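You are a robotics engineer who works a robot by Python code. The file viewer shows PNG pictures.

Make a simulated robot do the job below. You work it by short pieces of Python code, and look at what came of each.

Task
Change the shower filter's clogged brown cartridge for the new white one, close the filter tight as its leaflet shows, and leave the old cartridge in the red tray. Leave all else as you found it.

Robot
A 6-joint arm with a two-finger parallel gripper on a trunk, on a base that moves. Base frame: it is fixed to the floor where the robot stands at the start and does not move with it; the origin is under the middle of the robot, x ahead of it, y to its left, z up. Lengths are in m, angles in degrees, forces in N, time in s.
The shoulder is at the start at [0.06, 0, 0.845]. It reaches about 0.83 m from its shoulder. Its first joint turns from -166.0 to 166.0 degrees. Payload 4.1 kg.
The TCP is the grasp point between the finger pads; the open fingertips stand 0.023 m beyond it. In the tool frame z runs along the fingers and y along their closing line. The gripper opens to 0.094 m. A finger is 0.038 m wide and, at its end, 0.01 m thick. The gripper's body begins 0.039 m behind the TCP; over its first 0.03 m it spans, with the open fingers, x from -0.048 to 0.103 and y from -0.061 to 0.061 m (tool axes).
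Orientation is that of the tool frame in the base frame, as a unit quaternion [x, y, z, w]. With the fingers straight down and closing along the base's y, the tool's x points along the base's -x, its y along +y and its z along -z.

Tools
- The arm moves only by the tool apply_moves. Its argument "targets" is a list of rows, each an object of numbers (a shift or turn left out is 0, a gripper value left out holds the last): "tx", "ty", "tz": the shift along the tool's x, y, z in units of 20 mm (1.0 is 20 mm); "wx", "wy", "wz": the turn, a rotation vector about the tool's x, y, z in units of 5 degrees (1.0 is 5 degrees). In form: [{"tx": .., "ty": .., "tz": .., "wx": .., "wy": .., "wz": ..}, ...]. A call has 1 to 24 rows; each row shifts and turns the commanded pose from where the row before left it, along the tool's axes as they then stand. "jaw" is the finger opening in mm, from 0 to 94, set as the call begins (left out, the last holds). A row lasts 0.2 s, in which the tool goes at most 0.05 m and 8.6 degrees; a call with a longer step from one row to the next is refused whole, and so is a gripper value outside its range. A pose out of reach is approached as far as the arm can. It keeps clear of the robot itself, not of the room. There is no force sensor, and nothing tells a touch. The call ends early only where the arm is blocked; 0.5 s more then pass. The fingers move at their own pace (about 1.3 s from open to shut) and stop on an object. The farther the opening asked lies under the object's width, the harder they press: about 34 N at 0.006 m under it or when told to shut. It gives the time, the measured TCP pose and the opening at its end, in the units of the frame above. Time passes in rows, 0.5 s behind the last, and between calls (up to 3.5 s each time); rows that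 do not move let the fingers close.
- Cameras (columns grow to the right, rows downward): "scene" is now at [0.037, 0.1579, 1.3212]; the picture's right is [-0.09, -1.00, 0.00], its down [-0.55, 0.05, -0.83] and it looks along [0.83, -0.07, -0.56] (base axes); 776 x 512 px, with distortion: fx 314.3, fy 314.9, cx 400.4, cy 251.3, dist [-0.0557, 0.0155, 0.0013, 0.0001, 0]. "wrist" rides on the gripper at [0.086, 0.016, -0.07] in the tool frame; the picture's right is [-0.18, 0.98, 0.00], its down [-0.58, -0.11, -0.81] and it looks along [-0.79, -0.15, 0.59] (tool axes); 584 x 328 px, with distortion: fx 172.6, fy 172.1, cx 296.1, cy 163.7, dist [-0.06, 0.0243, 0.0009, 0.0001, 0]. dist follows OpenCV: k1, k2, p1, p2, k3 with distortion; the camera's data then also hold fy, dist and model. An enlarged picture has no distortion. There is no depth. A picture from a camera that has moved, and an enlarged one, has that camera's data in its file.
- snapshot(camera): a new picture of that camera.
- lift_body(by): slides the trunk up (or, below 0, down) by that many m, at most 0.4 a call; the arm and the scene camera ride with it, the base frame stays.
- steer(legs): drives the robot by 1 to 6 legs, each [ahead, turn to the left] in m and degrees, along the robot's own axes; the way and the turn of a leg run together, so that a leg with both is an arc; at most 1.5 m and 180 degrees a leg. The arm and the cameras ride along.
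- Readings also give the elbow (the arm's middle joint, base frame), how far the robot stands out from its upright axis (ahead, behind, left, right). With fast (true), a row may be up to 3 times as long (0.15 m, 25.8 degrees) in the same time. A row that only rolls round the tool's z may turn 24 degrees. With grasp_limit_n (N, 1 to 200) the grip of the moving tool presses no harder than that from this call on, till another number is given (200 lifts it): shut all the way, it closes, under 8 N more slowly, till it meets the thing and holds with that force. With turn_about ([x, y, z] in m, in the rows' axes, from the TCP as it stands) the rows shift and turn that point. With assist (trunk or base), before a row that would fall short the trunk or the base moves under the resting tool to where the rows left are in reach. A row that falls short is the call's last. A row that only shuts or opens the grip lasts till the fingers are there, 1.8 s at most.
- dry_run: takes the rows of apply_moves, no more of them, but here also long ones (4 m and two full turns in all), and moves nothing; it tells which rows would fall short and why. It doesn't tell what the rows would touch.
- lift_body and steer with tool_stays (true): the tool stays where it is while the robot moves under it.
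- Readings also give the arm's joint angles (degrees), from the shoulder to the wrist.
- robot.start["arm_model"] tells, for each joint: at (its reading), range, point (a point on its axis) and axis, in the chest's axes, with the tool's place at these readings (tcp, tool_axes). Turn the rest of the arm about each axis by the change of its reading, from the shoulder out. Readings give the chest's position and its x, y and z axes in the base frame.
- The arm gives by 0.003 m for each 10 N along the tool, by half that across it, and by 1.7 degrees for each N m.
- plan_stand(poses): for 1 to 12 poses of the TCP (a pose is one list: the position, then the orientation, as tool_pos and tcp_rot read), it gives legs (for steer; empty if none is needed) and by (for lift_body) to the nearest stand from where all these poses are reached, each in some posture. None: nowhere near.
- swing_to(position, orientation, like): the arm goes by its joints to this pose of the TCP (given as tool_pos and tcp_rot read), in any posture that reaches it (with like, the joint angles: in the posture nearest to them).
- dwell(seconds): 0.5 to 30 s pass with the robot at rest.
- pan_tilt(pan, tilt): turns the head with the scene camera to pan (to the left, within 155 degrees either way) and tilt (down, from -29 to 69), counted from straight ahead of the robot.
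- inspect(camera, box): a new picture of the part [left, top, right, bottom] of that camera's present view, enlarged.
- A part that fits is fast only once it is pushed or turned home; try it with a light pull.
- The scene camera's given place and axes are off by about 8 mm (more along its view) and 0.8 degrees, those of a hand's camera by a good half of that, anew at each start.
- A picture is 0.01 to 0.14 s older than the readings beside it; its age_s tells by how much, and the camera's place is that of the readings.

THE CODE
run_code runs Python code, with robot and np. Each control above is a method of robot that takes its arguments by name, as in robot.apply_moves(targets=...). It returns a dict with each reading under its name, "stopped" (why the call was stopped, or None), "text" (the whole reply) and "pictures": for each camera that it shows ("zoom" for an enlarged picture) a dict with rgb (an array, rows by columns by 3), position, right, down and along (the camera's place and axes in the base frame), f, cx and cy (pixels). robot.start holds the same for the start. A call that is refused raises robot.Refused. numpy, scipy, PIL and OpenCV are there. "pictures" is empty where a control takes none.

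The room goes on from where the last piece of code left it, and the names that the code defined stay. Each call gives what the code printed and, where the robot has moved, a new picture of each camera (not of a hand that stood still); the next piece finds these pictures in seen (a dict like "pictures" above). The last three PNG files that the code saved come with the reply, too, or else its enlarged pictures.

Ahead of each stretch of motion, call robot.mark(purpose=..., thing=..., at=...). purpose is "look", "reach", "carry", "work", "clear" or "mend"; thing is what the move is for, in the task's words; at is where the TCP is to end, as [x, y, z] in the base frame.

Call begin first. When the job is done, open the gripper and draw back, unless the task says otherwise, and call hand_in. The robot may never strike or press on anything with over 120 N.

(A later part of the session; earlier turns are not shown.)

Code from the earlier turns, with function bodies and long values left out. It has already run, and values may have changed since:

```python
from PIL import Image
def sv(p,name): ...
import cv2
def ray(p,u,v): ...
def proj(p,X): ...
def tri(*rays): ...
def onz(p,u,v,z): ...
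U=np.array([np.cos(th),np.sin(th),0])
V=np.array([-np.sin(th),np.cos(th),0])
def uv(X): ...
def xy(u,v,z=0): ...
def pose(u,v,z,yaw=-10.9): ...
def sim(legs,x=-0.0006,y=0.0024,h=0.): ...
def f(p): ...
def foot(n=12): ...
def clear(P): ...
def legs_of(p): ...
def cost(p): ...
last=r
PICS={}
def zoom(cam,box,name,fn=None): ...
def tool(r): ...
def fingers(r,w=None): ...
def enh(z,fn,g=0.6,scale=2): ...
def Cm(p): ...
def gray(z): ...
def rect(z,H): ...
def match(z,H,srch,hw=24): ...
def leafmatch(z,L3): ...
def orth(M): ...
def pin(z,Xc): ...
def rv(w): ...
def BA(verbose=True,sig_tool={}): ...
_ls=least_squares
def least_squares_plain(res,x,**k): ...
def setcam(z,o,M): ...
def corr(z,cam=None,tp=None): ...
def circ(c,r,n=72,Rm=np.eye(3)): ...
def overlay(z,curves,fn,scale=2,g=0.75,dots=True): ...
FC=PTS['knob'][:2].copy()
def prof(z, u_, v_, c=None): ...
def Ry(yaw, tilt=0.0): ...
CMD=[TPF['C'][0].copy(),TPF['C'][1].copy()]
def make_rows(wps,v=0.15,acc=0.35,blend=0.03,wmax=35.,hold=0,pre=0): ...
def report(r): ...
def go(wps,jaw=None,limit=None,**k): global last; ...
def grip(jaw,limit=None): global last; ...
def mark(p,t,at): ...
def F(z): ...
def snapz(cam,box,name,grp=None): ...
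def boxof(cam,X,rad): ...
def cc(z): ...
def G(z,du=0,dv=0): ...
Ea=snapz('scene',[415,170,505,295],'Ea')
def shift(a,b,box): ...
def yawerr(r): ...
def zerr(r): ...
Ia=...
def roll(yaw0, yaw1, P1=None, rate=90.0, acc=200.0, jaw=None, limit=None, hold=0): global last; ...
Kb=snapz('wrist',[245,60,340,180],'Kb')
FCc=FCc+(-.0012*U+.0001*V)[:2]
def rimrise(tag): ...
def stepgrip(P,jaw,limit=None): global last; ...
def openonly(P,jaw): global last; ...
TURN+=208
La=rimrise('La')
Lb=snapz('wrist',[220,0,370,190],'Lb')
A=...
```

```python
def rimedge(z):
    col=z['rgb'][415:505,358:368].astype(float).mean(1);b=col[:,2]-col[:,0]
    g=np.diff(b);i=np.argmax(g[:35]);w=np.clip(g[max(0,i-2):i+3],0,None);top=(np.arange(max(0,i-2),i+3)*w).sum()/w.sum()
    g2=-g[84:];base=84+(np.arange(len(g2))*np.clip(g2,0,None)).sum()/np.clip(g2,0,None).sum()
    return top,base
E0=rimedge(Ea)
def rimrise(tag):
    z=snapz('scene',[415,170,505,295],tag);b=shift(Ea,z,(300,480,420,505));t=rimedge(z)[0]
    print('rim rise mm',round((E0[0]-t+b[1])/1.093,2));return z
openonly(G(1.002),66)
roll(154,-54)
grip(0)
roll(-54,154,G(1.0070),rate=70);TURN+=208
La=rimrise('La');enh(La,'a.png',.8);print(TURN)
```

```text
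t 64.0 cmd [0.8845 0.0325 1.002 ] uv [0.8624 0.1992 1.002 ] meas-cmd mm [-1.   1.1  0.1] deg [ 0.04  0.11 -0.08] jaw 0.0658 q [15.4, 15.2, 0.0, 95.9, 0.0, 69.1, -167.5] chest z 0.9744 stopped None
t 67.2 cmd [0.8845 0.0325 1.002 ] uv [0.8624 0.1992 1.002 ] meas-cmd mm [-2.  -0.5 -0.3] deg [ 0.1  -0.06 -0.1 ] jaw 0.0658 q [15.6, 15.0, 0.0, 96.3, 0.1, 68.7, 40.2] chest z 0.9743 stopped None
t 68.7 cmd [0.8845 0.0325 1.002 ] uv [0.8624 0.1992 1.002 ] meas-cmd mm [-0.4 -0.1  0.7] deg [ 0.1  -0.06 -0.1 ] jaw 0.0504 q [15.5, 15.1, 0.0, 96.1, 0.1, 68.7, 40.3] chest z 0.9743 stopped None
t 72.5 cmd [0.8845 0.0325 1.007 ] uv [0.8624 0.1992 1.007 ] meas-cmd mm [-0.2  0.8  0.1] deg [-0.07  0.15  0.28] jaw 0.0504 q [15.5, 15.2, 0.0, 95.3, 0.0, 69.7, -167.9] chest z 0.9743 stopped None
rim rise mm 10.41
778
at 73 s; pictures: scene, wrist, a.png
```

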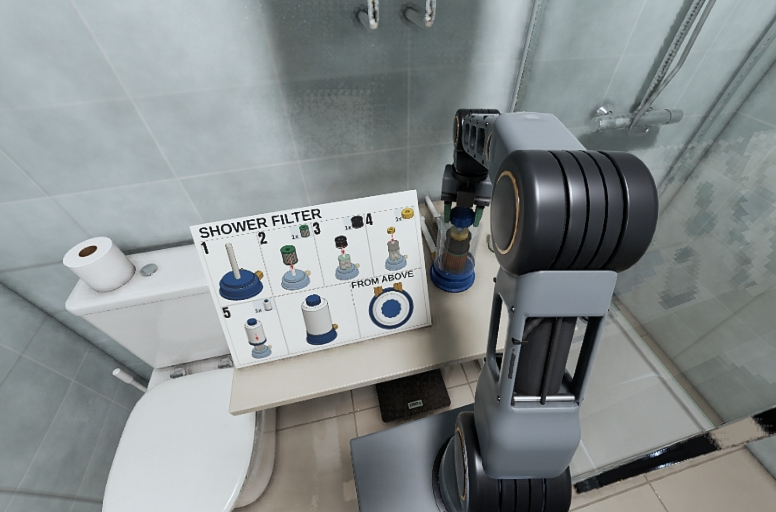

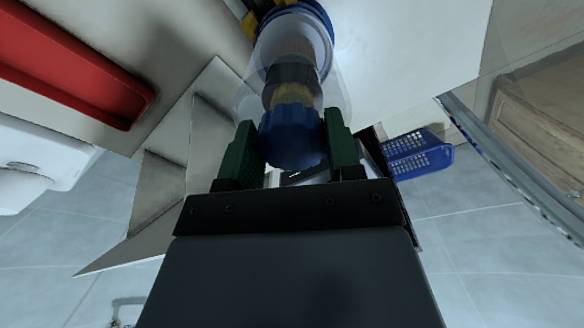

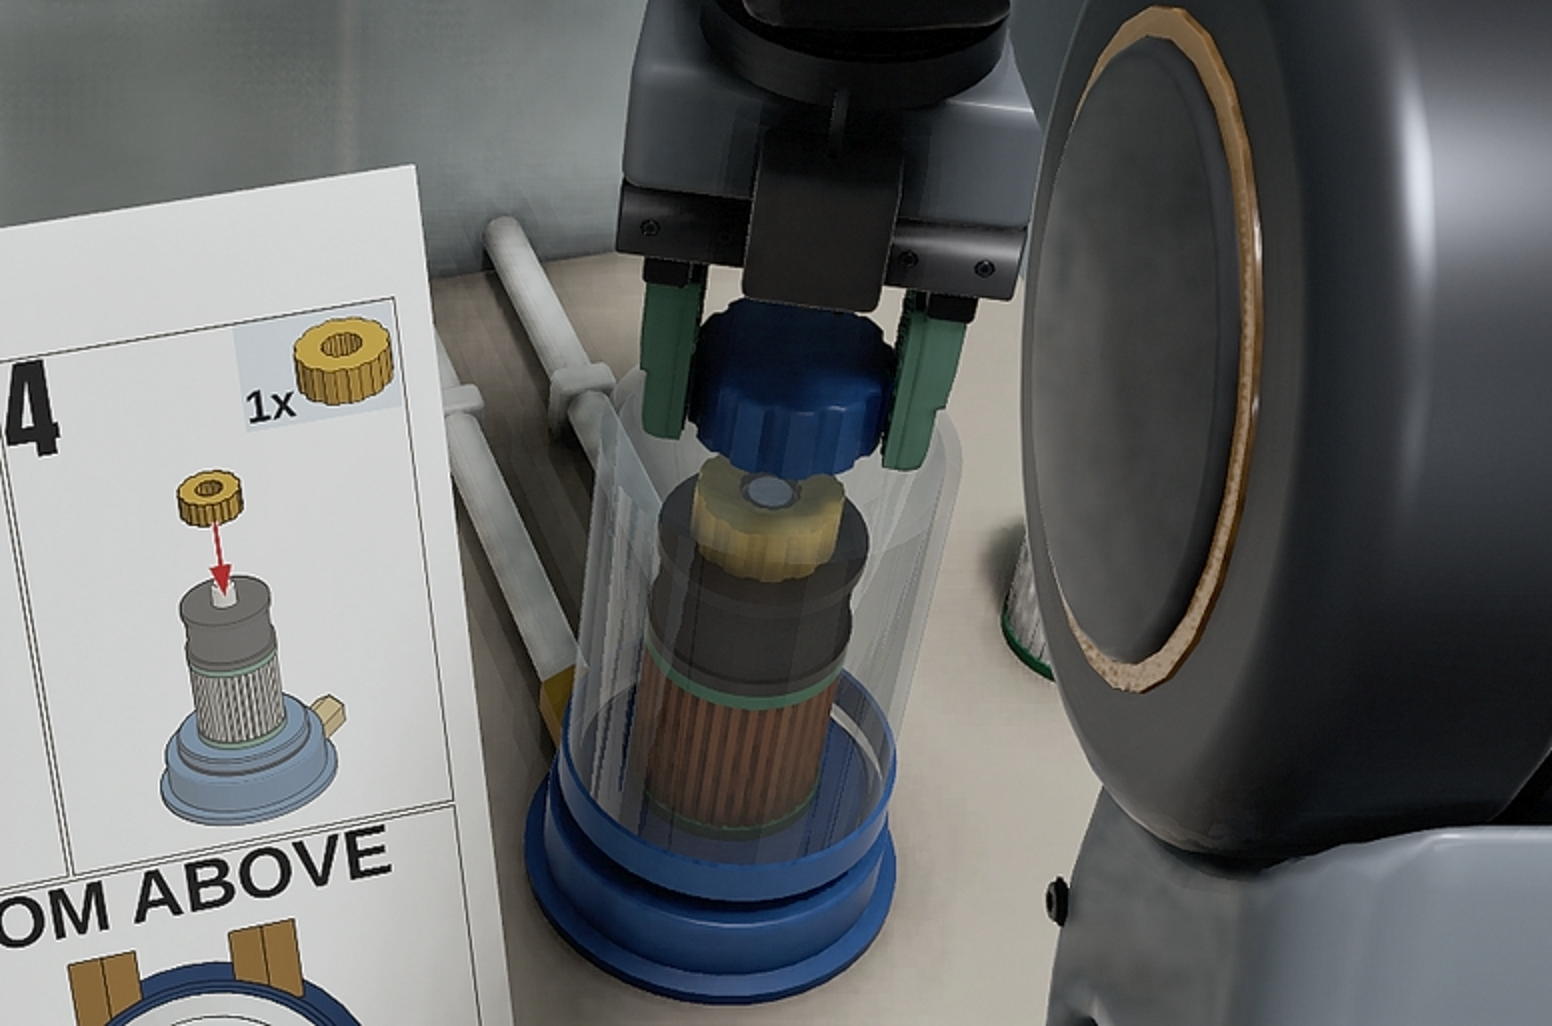

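```python
from scipy.ndimage import map_coordinates, gaussian_filter
def edgepts(z,pts3,srch=4.,sign=0,chan=None,sig=.7):
    # search across each projected point of a closed/open curve for the strongest colour edge
    im=gaussian_filter(z['rgb'].astype(float),(sig,sig,0));q=proj(z,pts3);t=np.gradient(q,axis=0);n=np.c_[t[:,1],-t[:,0]];n/=np.linalg.norm(n,axis=1)[:,None]
    s=np.arange(-srch,srch+.01,.25);out=[];h,w=im.shape[:2]
    for i,(a,b) in enumerate(zip(q,n)):
        L=a+s[:,None]*b
        if L.min()<1 or L[:,0].max()>w-2 or L[:,1].max()>h-2: continue
        pr=np.stack([map_coordinates(im[...,c],[L[:,1],L[:,0]],order=1) for c in range(3)],1)
        g=np.gradient(pr,axis=0)*4;m=np.linalg.norm(g,axis=1) if chan is None else np.abs(g@np.array(chan,float))
        j=m.argmax()
        if j<2 or j>len(s)-3 or m[j]<2.5: continue
        lo,hi=max(0,j-4),min(len(s),j+5);ww=np.clip(m[lo:hi]-.6*m[j],0,None)
        out.append((i,a+b*(s[lo:hi]@ww/ww.sum()),b))
    return out
def arc(c,r,a0,a1,n=40):
    # angles in room axes: 0 toward the wall, 180 toward the robot
    a=np.radians(np.linspace(a0,a1,n));return np.array(c)+r*(np.cos(a)[:,None]*U+np.sin(a)[:,None]*V)
def fit(model,x0,sig0,iters=(6,3,2),verbose=True):
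    # model(x) -> list of (picture, curve points)
    x0=np.array(x0,float);x=x0.copy()
    for sr in iters:
        E=[edgepts(z,c,sr) for z,c in model(x)]
        def res(x):
            r=[]
            for (z,c),e in zip(model(x),E):
                if not e: continue
                q=proj(z,c)[[a[0] for a in e]];r.append(np.einsum('ij,ij->i',q-np.array([a[1] for a in e]),np.array([a[2] for a in e]))/.5)
            return np.concatenate(r+[(x-x0)/sig0])
        x=x+_ls(lambda d:res(x+d*1e-3),np.zeros(len(x)),loss='cauchy',f_scale=1.5,diff_step=None).x*1e-3
    if verbose: r=res(x)[:-len(x)]*.5;print('edges',[len(e) for e in E],'median px',np.median(np.abs(r)).round(2))
    return x
zs=[corr(PICS['8a']),corr(PICS['Za']),corr(PICS['5a'])];zw=corr(PICS['8b'])
def m(x):
    c=lambda z:[x[0],x[1],z]
    o=[]
    for z,a in zip(zs,(152,190,185)):
        o+=[(z,arc(c(x[2]),x[3],a-75,a+75)),(z,arc(c(x[4]),x[5],a-60,a+60))]
    o+=[(zw,arc(c(x[2]),x[3],70,200))]
    return o
x=fit(m,[*FC,.7995,.058,.829,.0505],np.array([.002,.002,.003,.002,.003,.002]),iters=(3,2,2));print(x,uv([*x[:2],0]))
overlay(zs[0],[c for z,c in m(x)[:2]],'a.png')
PC=xy(.725,.055,.9665)
wps=[(G(1.02),Ry(154)),(G(1.15),Ry(60)),(PC+[0,0,.18],Ry(0)),(PC+[0,0,.01],)]
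rows,_=make_rows(wps,v=.14,wmax=42,blend=[.01,.02,.05]);print(len(rows),robot.dry_run(targets=rows[:24])['text'])
```

```text
edges [40, 40, 37, 40, 40, 40, 40] median px 0.21
[0.8847 0.0333 0.8001 0.0578 0.8298 0.0499] [0.8624 0.2    0.    ]
27 every row is in reach
at 73 s; pictures: scene, wrist, a.png
```

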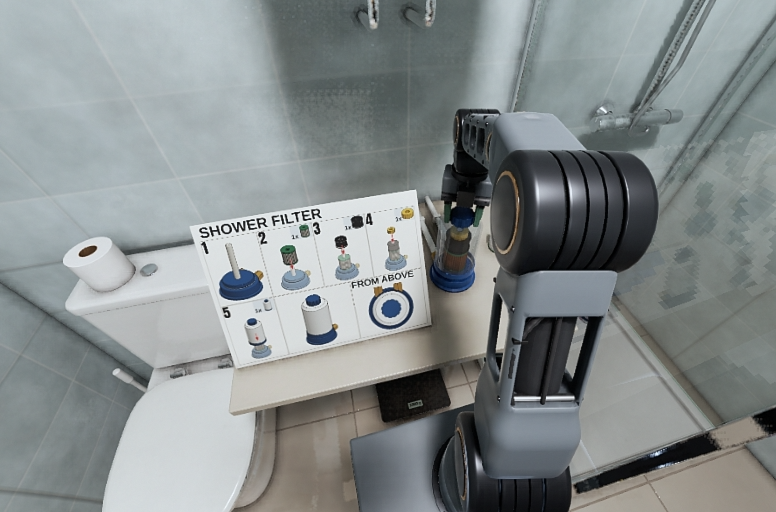

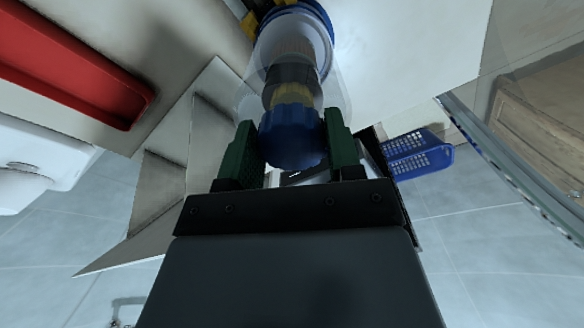

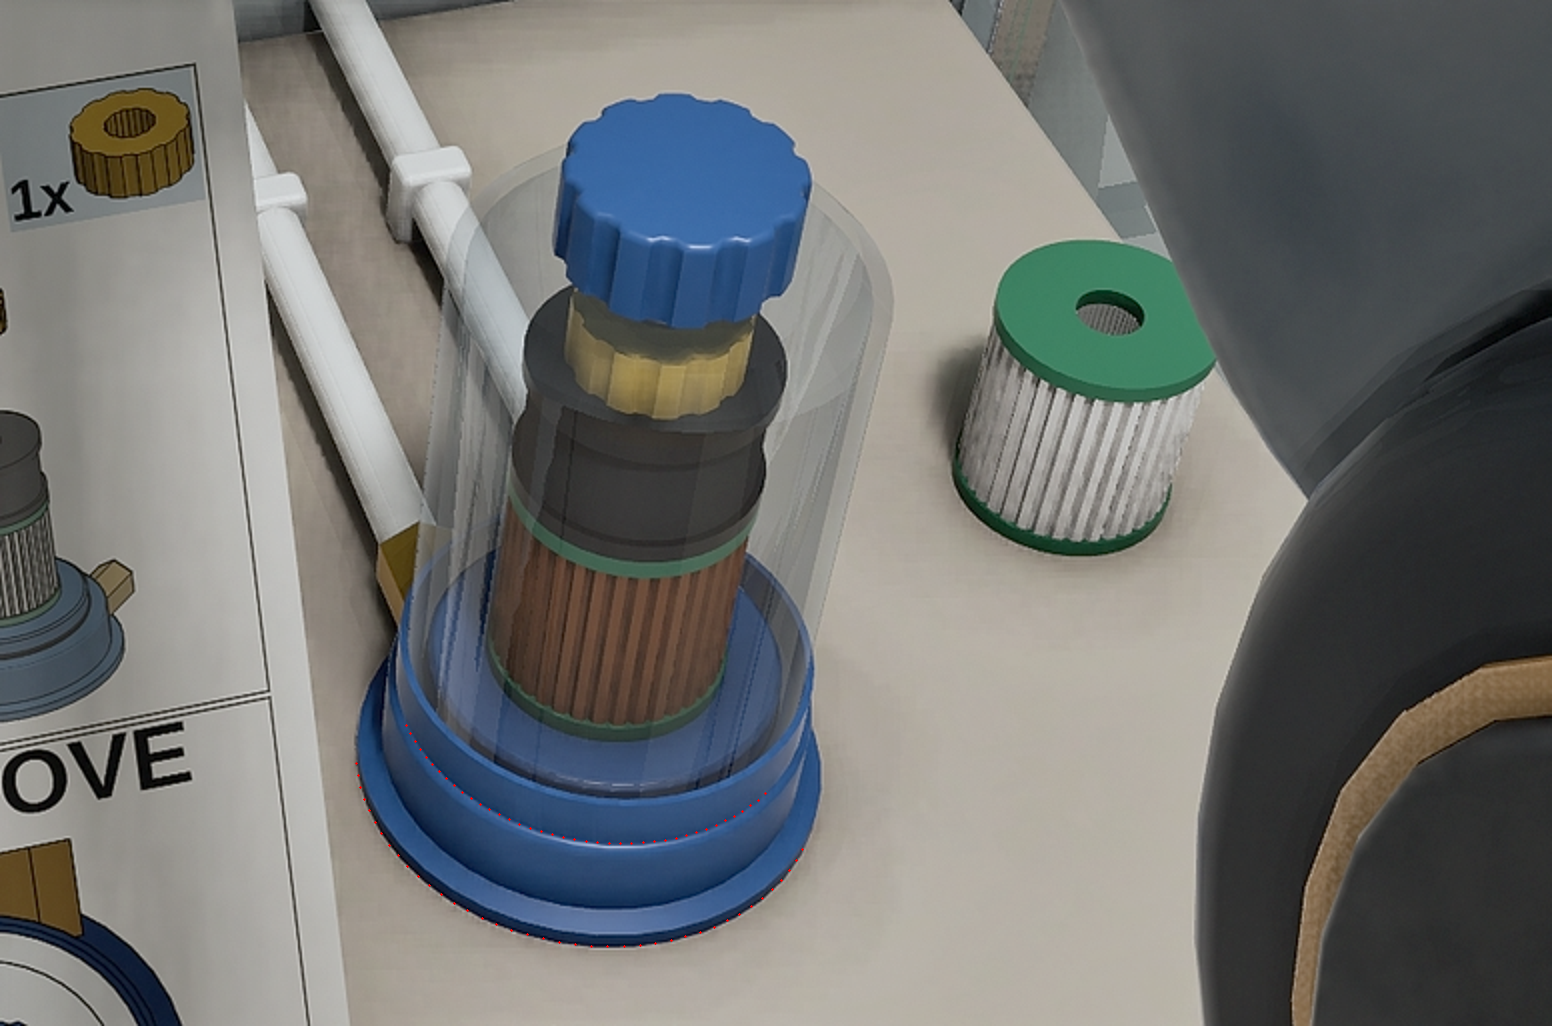

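```python
PC=xy(.725,.055,.9662)
mark('carry','filter cover',PC)
wps=[(G(1.018),Ry(154)),(G(1.152),Ry(75)),(PC+[0,0,.183],Ry(25)),(PC+[0,0,.012],Ry(0))]
rows,_=make_rows(wps,v=.17,wmax=42,blend=[.005,.02,.05]);print(len(rows))
r=go(wps,v=.17,wmax=42,blend=[.005,.02,.05])
if not r['stopped']: r=go([(PC,)],v=.03)
Ma=snapz('scene',[415,170,505,295],'Ma');enh(Ma,'a.png',.8)
Mb=snapz('wrist',[200,0,460,190],'Mb');enh(Mb,'b.png',.7)
```

```text
24
t 77.8 cmd [ 0.7223 -0.0831  0.9782] uv [0.725  0.055  0.9782] meas-cmd mm [-0.5  1.1  1.9] deg [-0.21  0.25 -0.12] jaw 0.0002 q [41.9, 6.1, 0.0, 111.8, -0.3, 62.0, -40.0] chest z 0.9743 stopped None
t 78.7 cmd [ 0.7223 -0.0831  0.9662] uv [0.725  0.055  0.9662] meas-cmd mm [-0.4  0.6 -1.2] deg [ 0.13  0.1  -0.01] jaw 0.0002 q [41.9, 7.3, 0.0, 112.6, -0.1, 60.1, -40.2] chest z 0.9743 stopped None
at 79 s; pictures: scene, wrist, a.png, b.png
```

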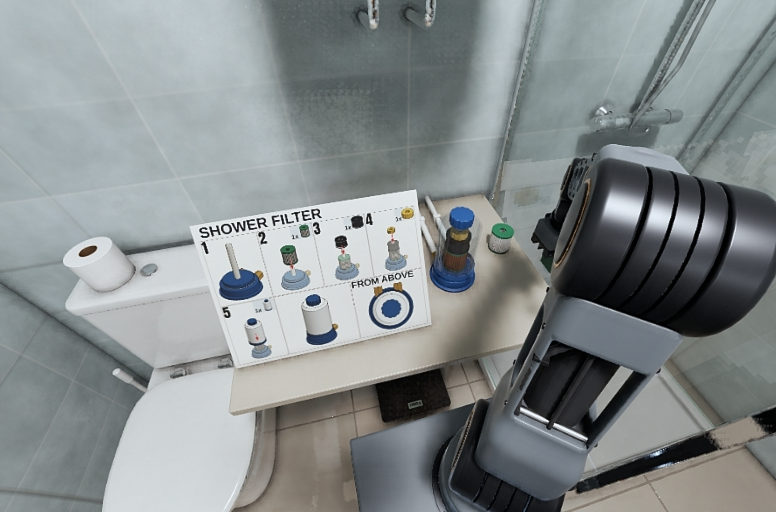

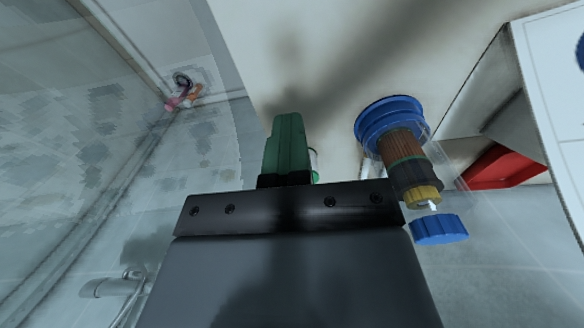

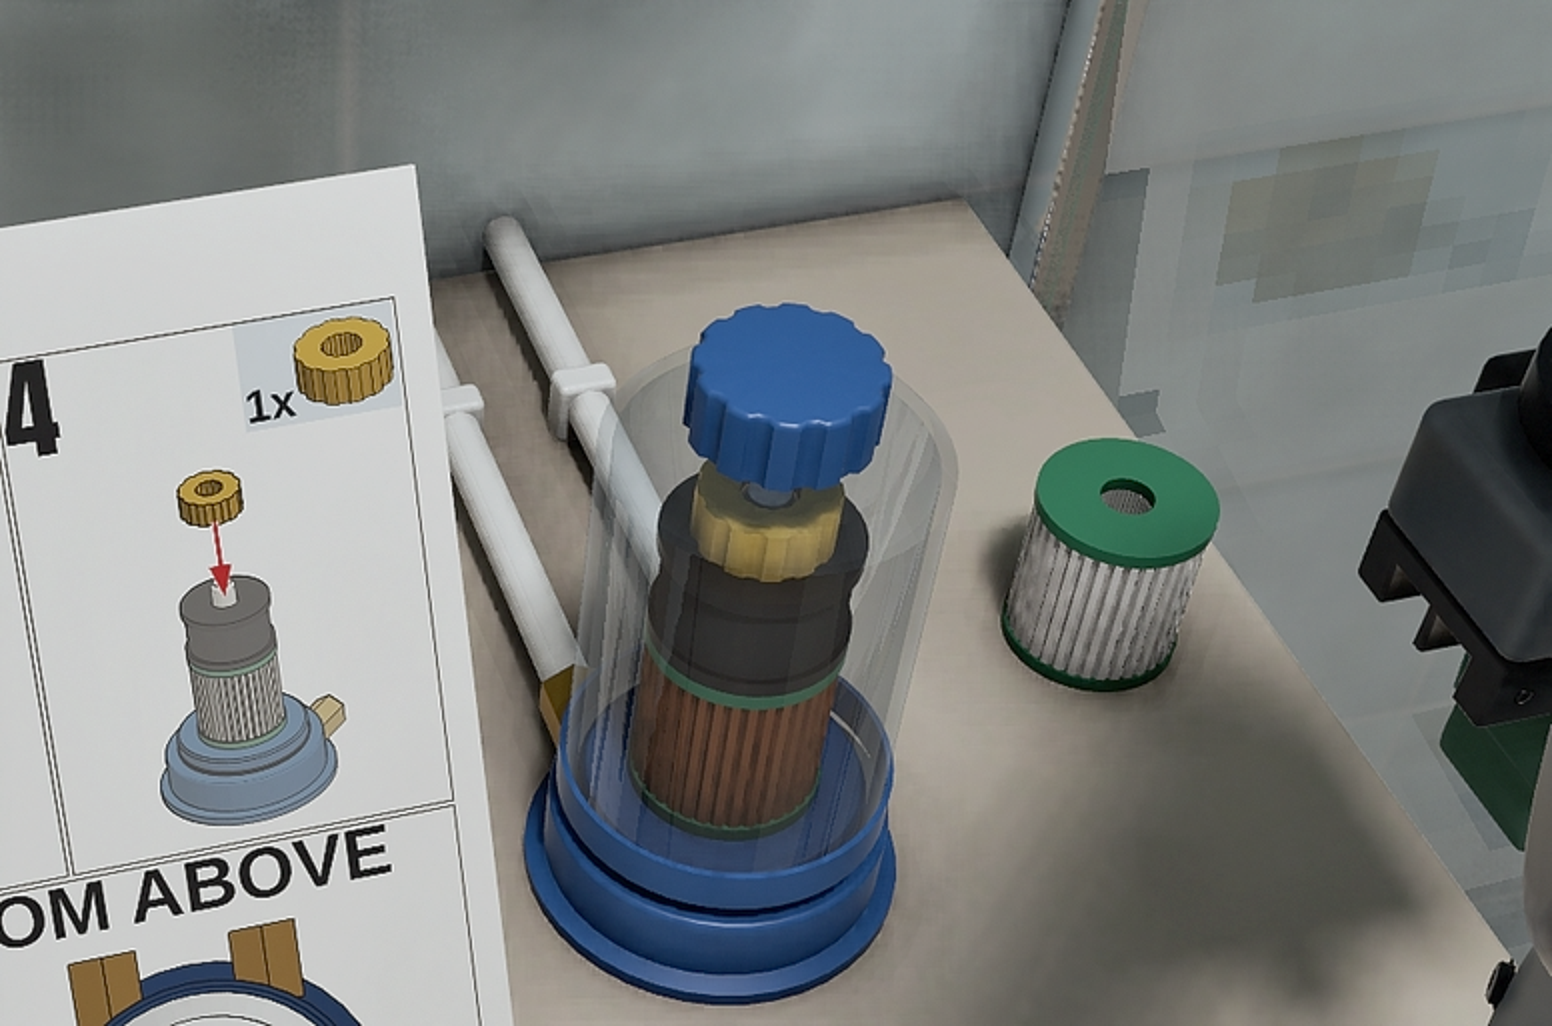

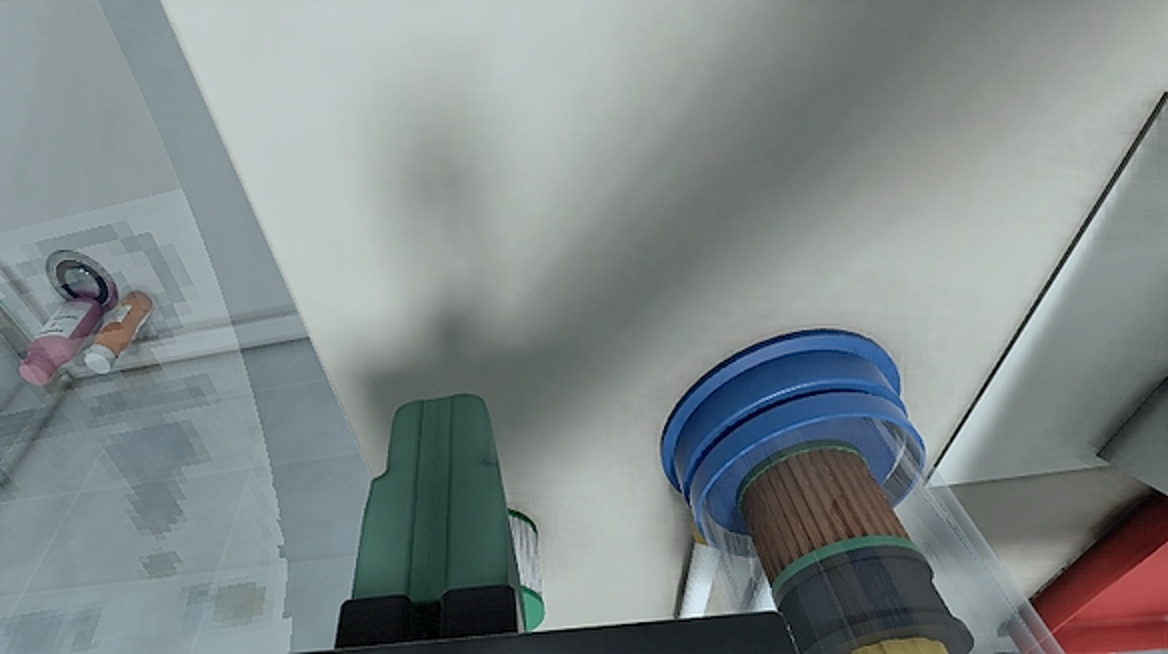

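```python
print('base',shift(La,Ma,(300,480,420,505)),'cartridge',shift(La,Ma,(335,355,405,410)),'nut',shift(La,Ma,(350,255,420,292)),'leaflet',shift(La,Ma,(120,150,205,215)))
print('rise',(E0[0]-rimedge(Ma)[0])/1.093)
A=np.concatenate([cv2.resize(x['rgb'][140:510,255:490],None,fx=2.8,fy=2.8,interpolation=cv2.INTER_CUBIC) for x in (La,Ma)],1)
Image.fromarray((255*(A/255.)**.6).astype(np.uint8)).save('a.png')
Mc=snapz('wrist',[345,85,455,190],'Mc');enh(Mc,'b.png',.6)
Md=snapz('wrist',[385,150,490,255],'Md');enh(Md,'c.png',.6)
rows,poses=None,None
```

```text
base [ 0.45 -0.07  0.78] cartridge [-0.02 -0.21  0.91] nut [-1.2   2.9   0.87] leaflet [-0.04 -0.04  0.99]
rise 6.310293933391674
at 79 s; pictures: a.png, b.png, c.png
```

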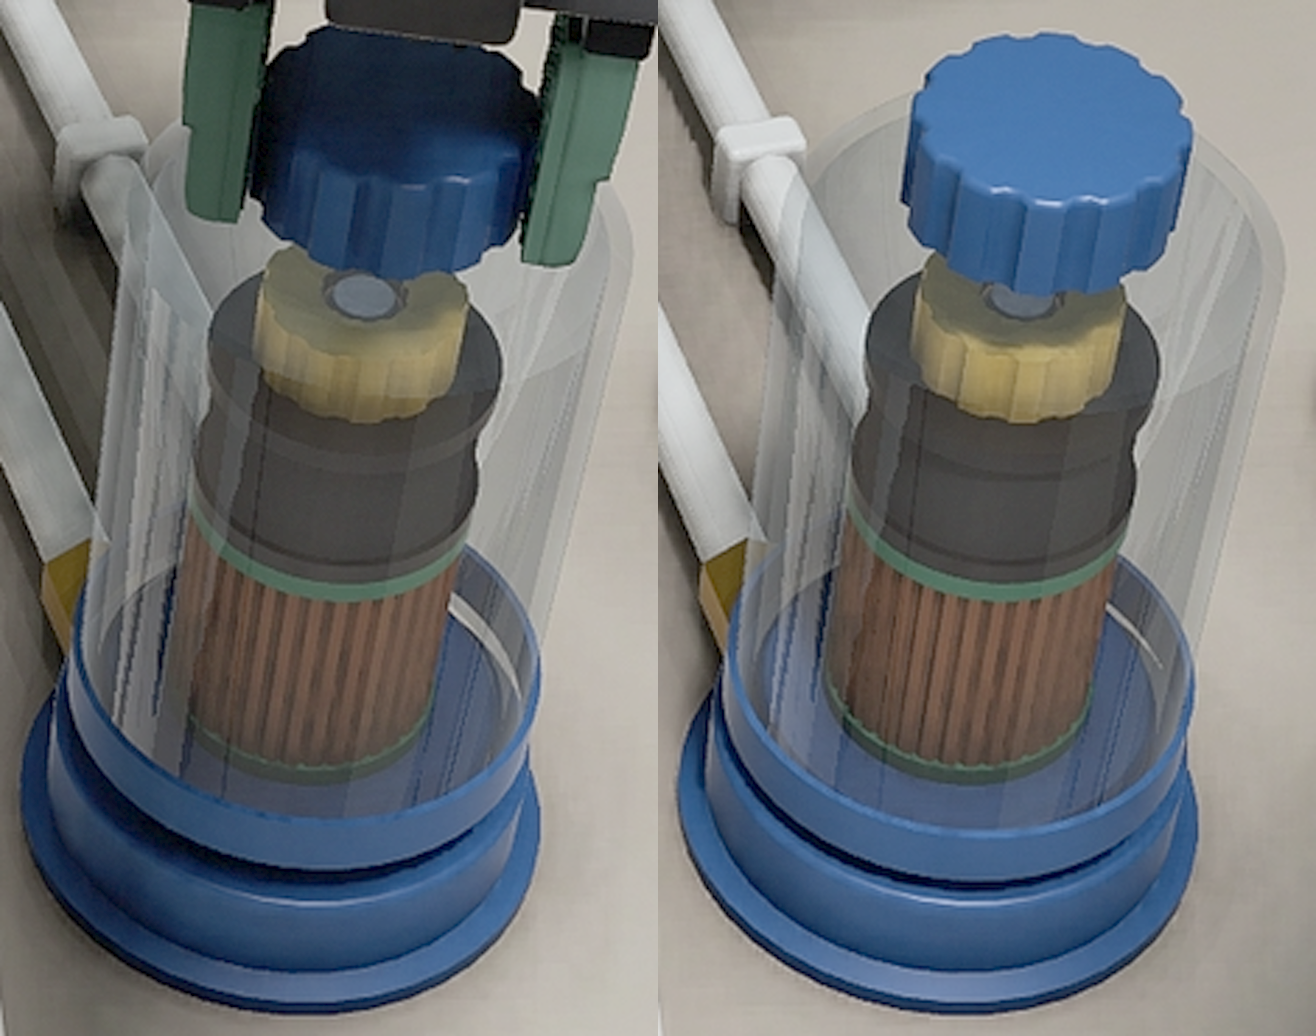

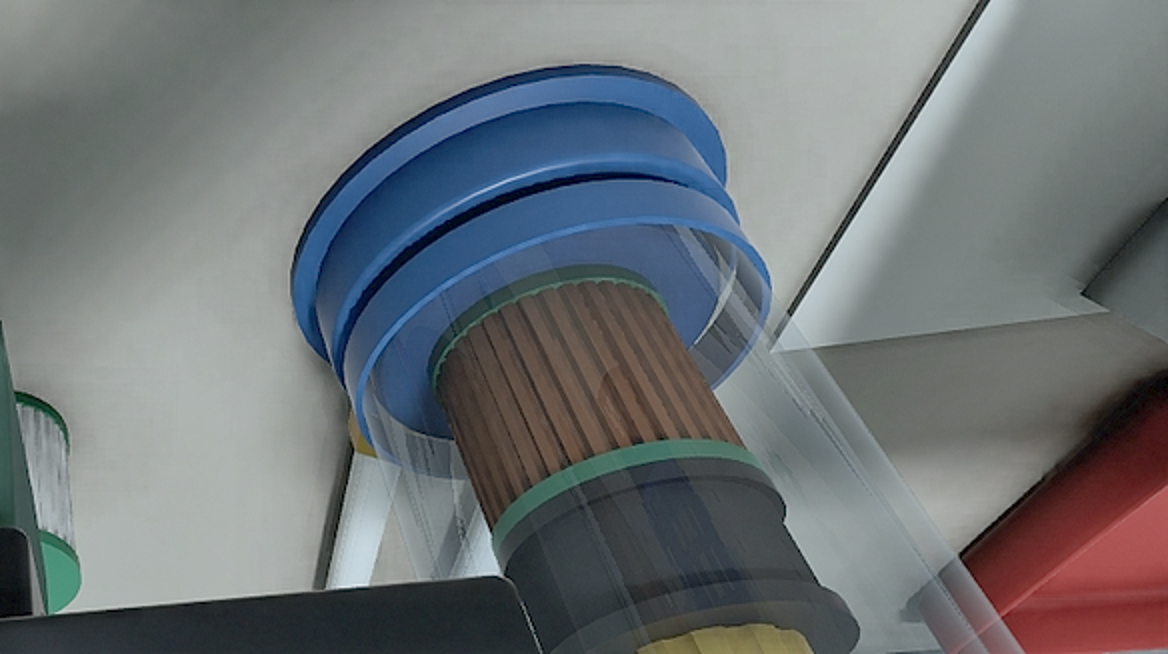

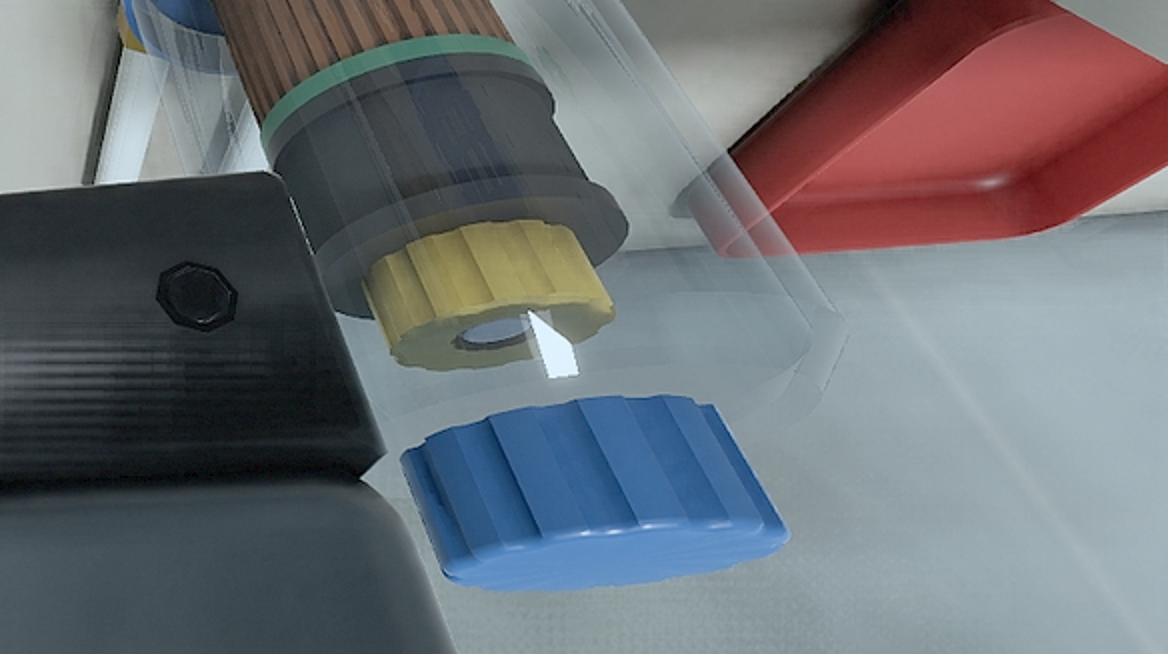

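```python
mark('mend','filter cover',G(1.002))
r=go([(PC+[0,0,.08],Ry(-12)),(G(1.05),Ry(-50)),(G(1.002),Ry(-50))],jaw=70,v=.14,blend=[.035,.02])
Na=snapz('wrist',[245,60,340,180],'Na');enh(Na,'a.png',.6)
print('knob vs earlier centred view',shift(Kb,Na,(200,110,380,250)))
```

```text
t 81.9 cmd [0.8845 0.0325 1.002 ] uv [0.8624 0.1992 1.002 ] meas-cmd mm [-1.2  1.1  0.1] deg [0.12 0.2  0.13] jaw 0.0704 q [15.5, 15.3, 0.0, 95.9, 0.1, 68.9, 36.0] chest z 0.9744 stopped None
knob vs earlier centred view [ 2.79 -1.08  0.87]
at 82 s; pictures: scene, wrist, a.png
```

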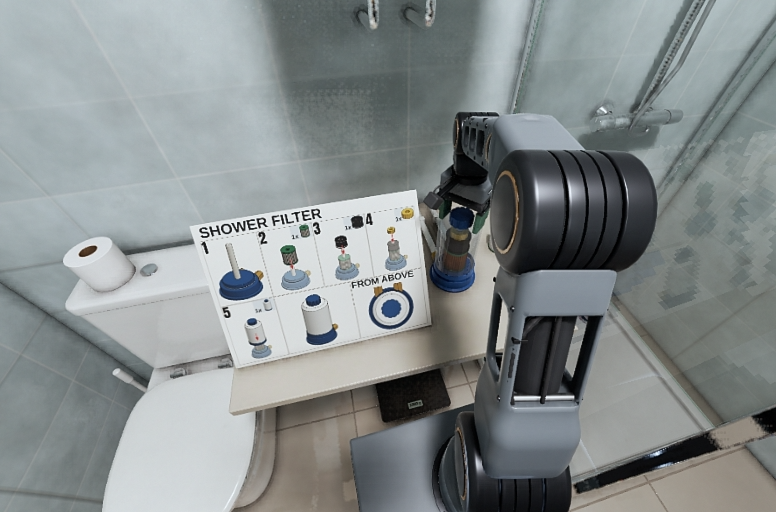

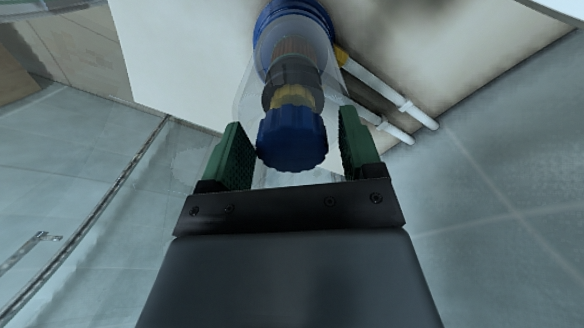

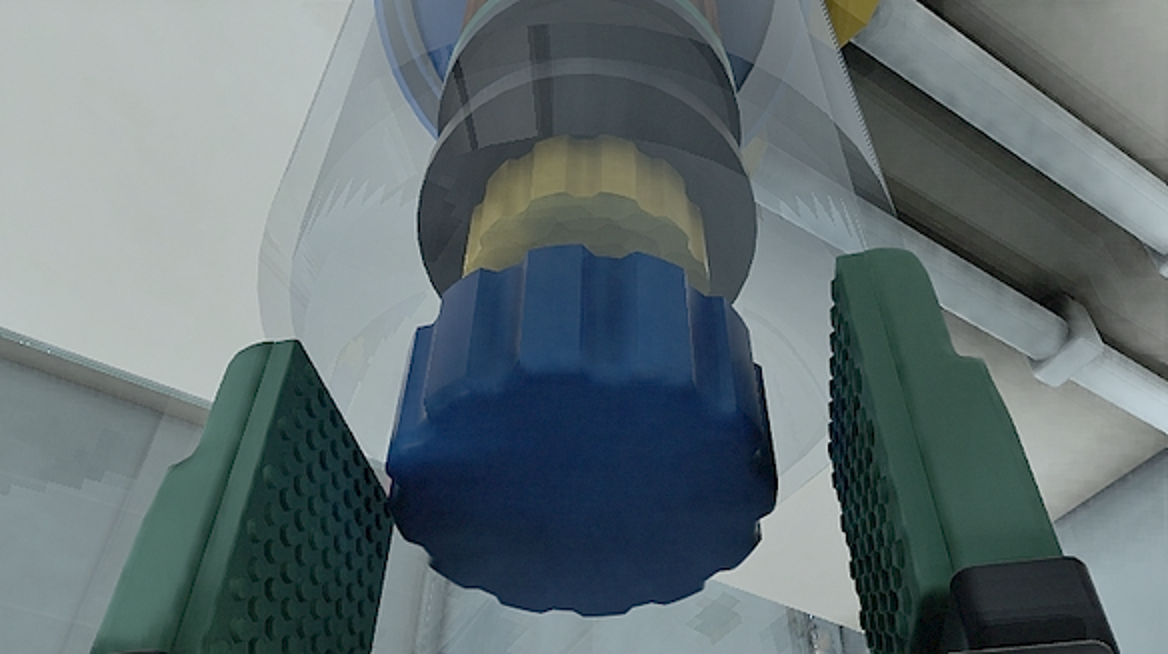

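```python
grip(0)
roll(-50,10,G(1.0065),rate=50)
Oa=rimrise('Oa');enh(Oa,'a.png',.8)
Ob=snapz('wrist',[245,60,340,180],'Ob')
```

```text
t 83.1 cmd [0.8845 0.0325 1.002 ] uv [0.8624 0.1992 1.002 ] meas-cmd mm [-1.4  1.6  0. ] deg [-0.16 -0.04  0.13] jaw 0.0507 q [15.4, 15.2, 0.0, 96.1, 0.0, 68.7, 36.3] chest z 0.9743 stopped None
t 85.1 cmd [0.8845 0.0325 1.0065] uv [0.8624 0.1992 1.0065] meas-cmd mm [-1.3  0.3 -2.6] deg [ 0.34 -0.12 -1.39] jaw 0.0505 q [15.6, 14.9, 0.0, 96.0, 0.2, 69.1, -22.5] chest z 0.9743 stopped None
rim rise mm 6.29
at 85 s; pictures: scene, wrist, a.png
```

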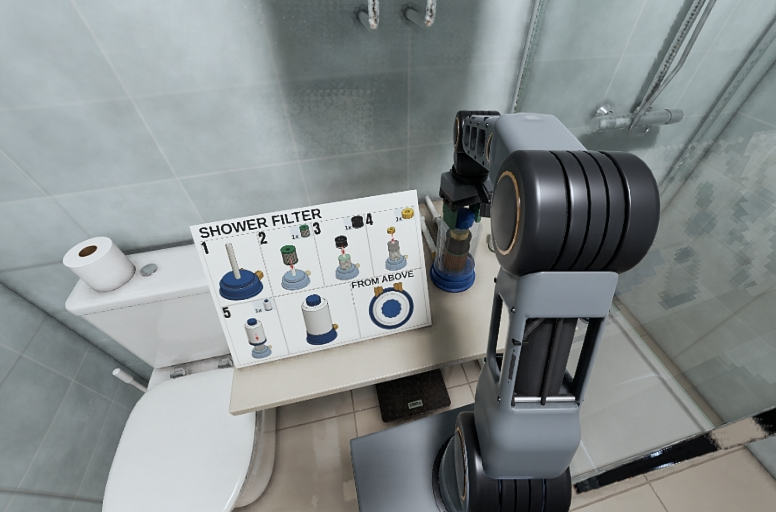

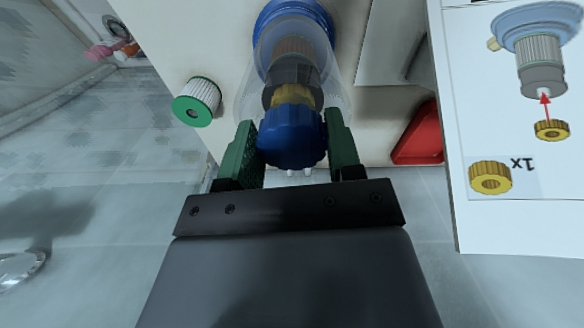

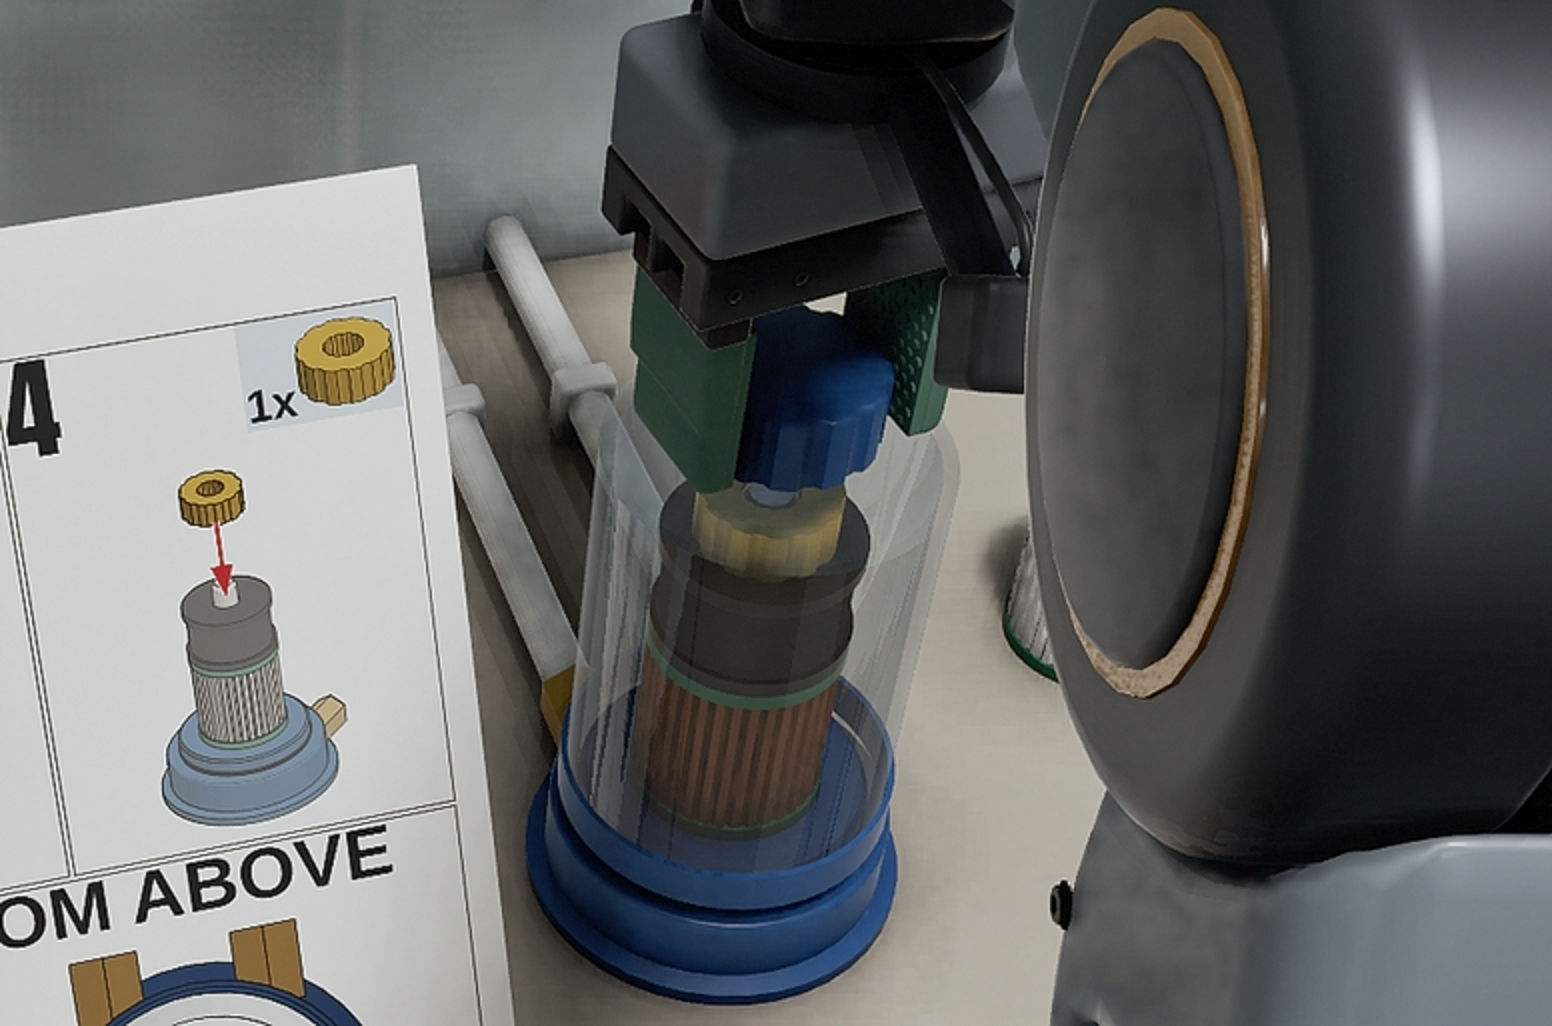

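```python
A=np.concatenate([cv2.resize(x['rgb'][60:327,170:410],None,fx=3.2,fy=3.2,interpolation=cv2.INTER_CUBIC) for x in (Na,Ob)],1)
Image.fromarray((255*(A/255.)**.5).astype(np.uint8)).save('a.png')
Oc=snapz('scene',[425,245,483,297],'Oc');enh(Oc,'b.png',.6)
Od=snapz('wrist',[230,0,360,130],'Od');enh(Od,'c.png',.6)
print(shift(Na,Ob,(215,115,365,190)))
```

```text
[-1.11 -5.63  0.68]
at 85 s; pictures: a.png, b.png, c.png
```

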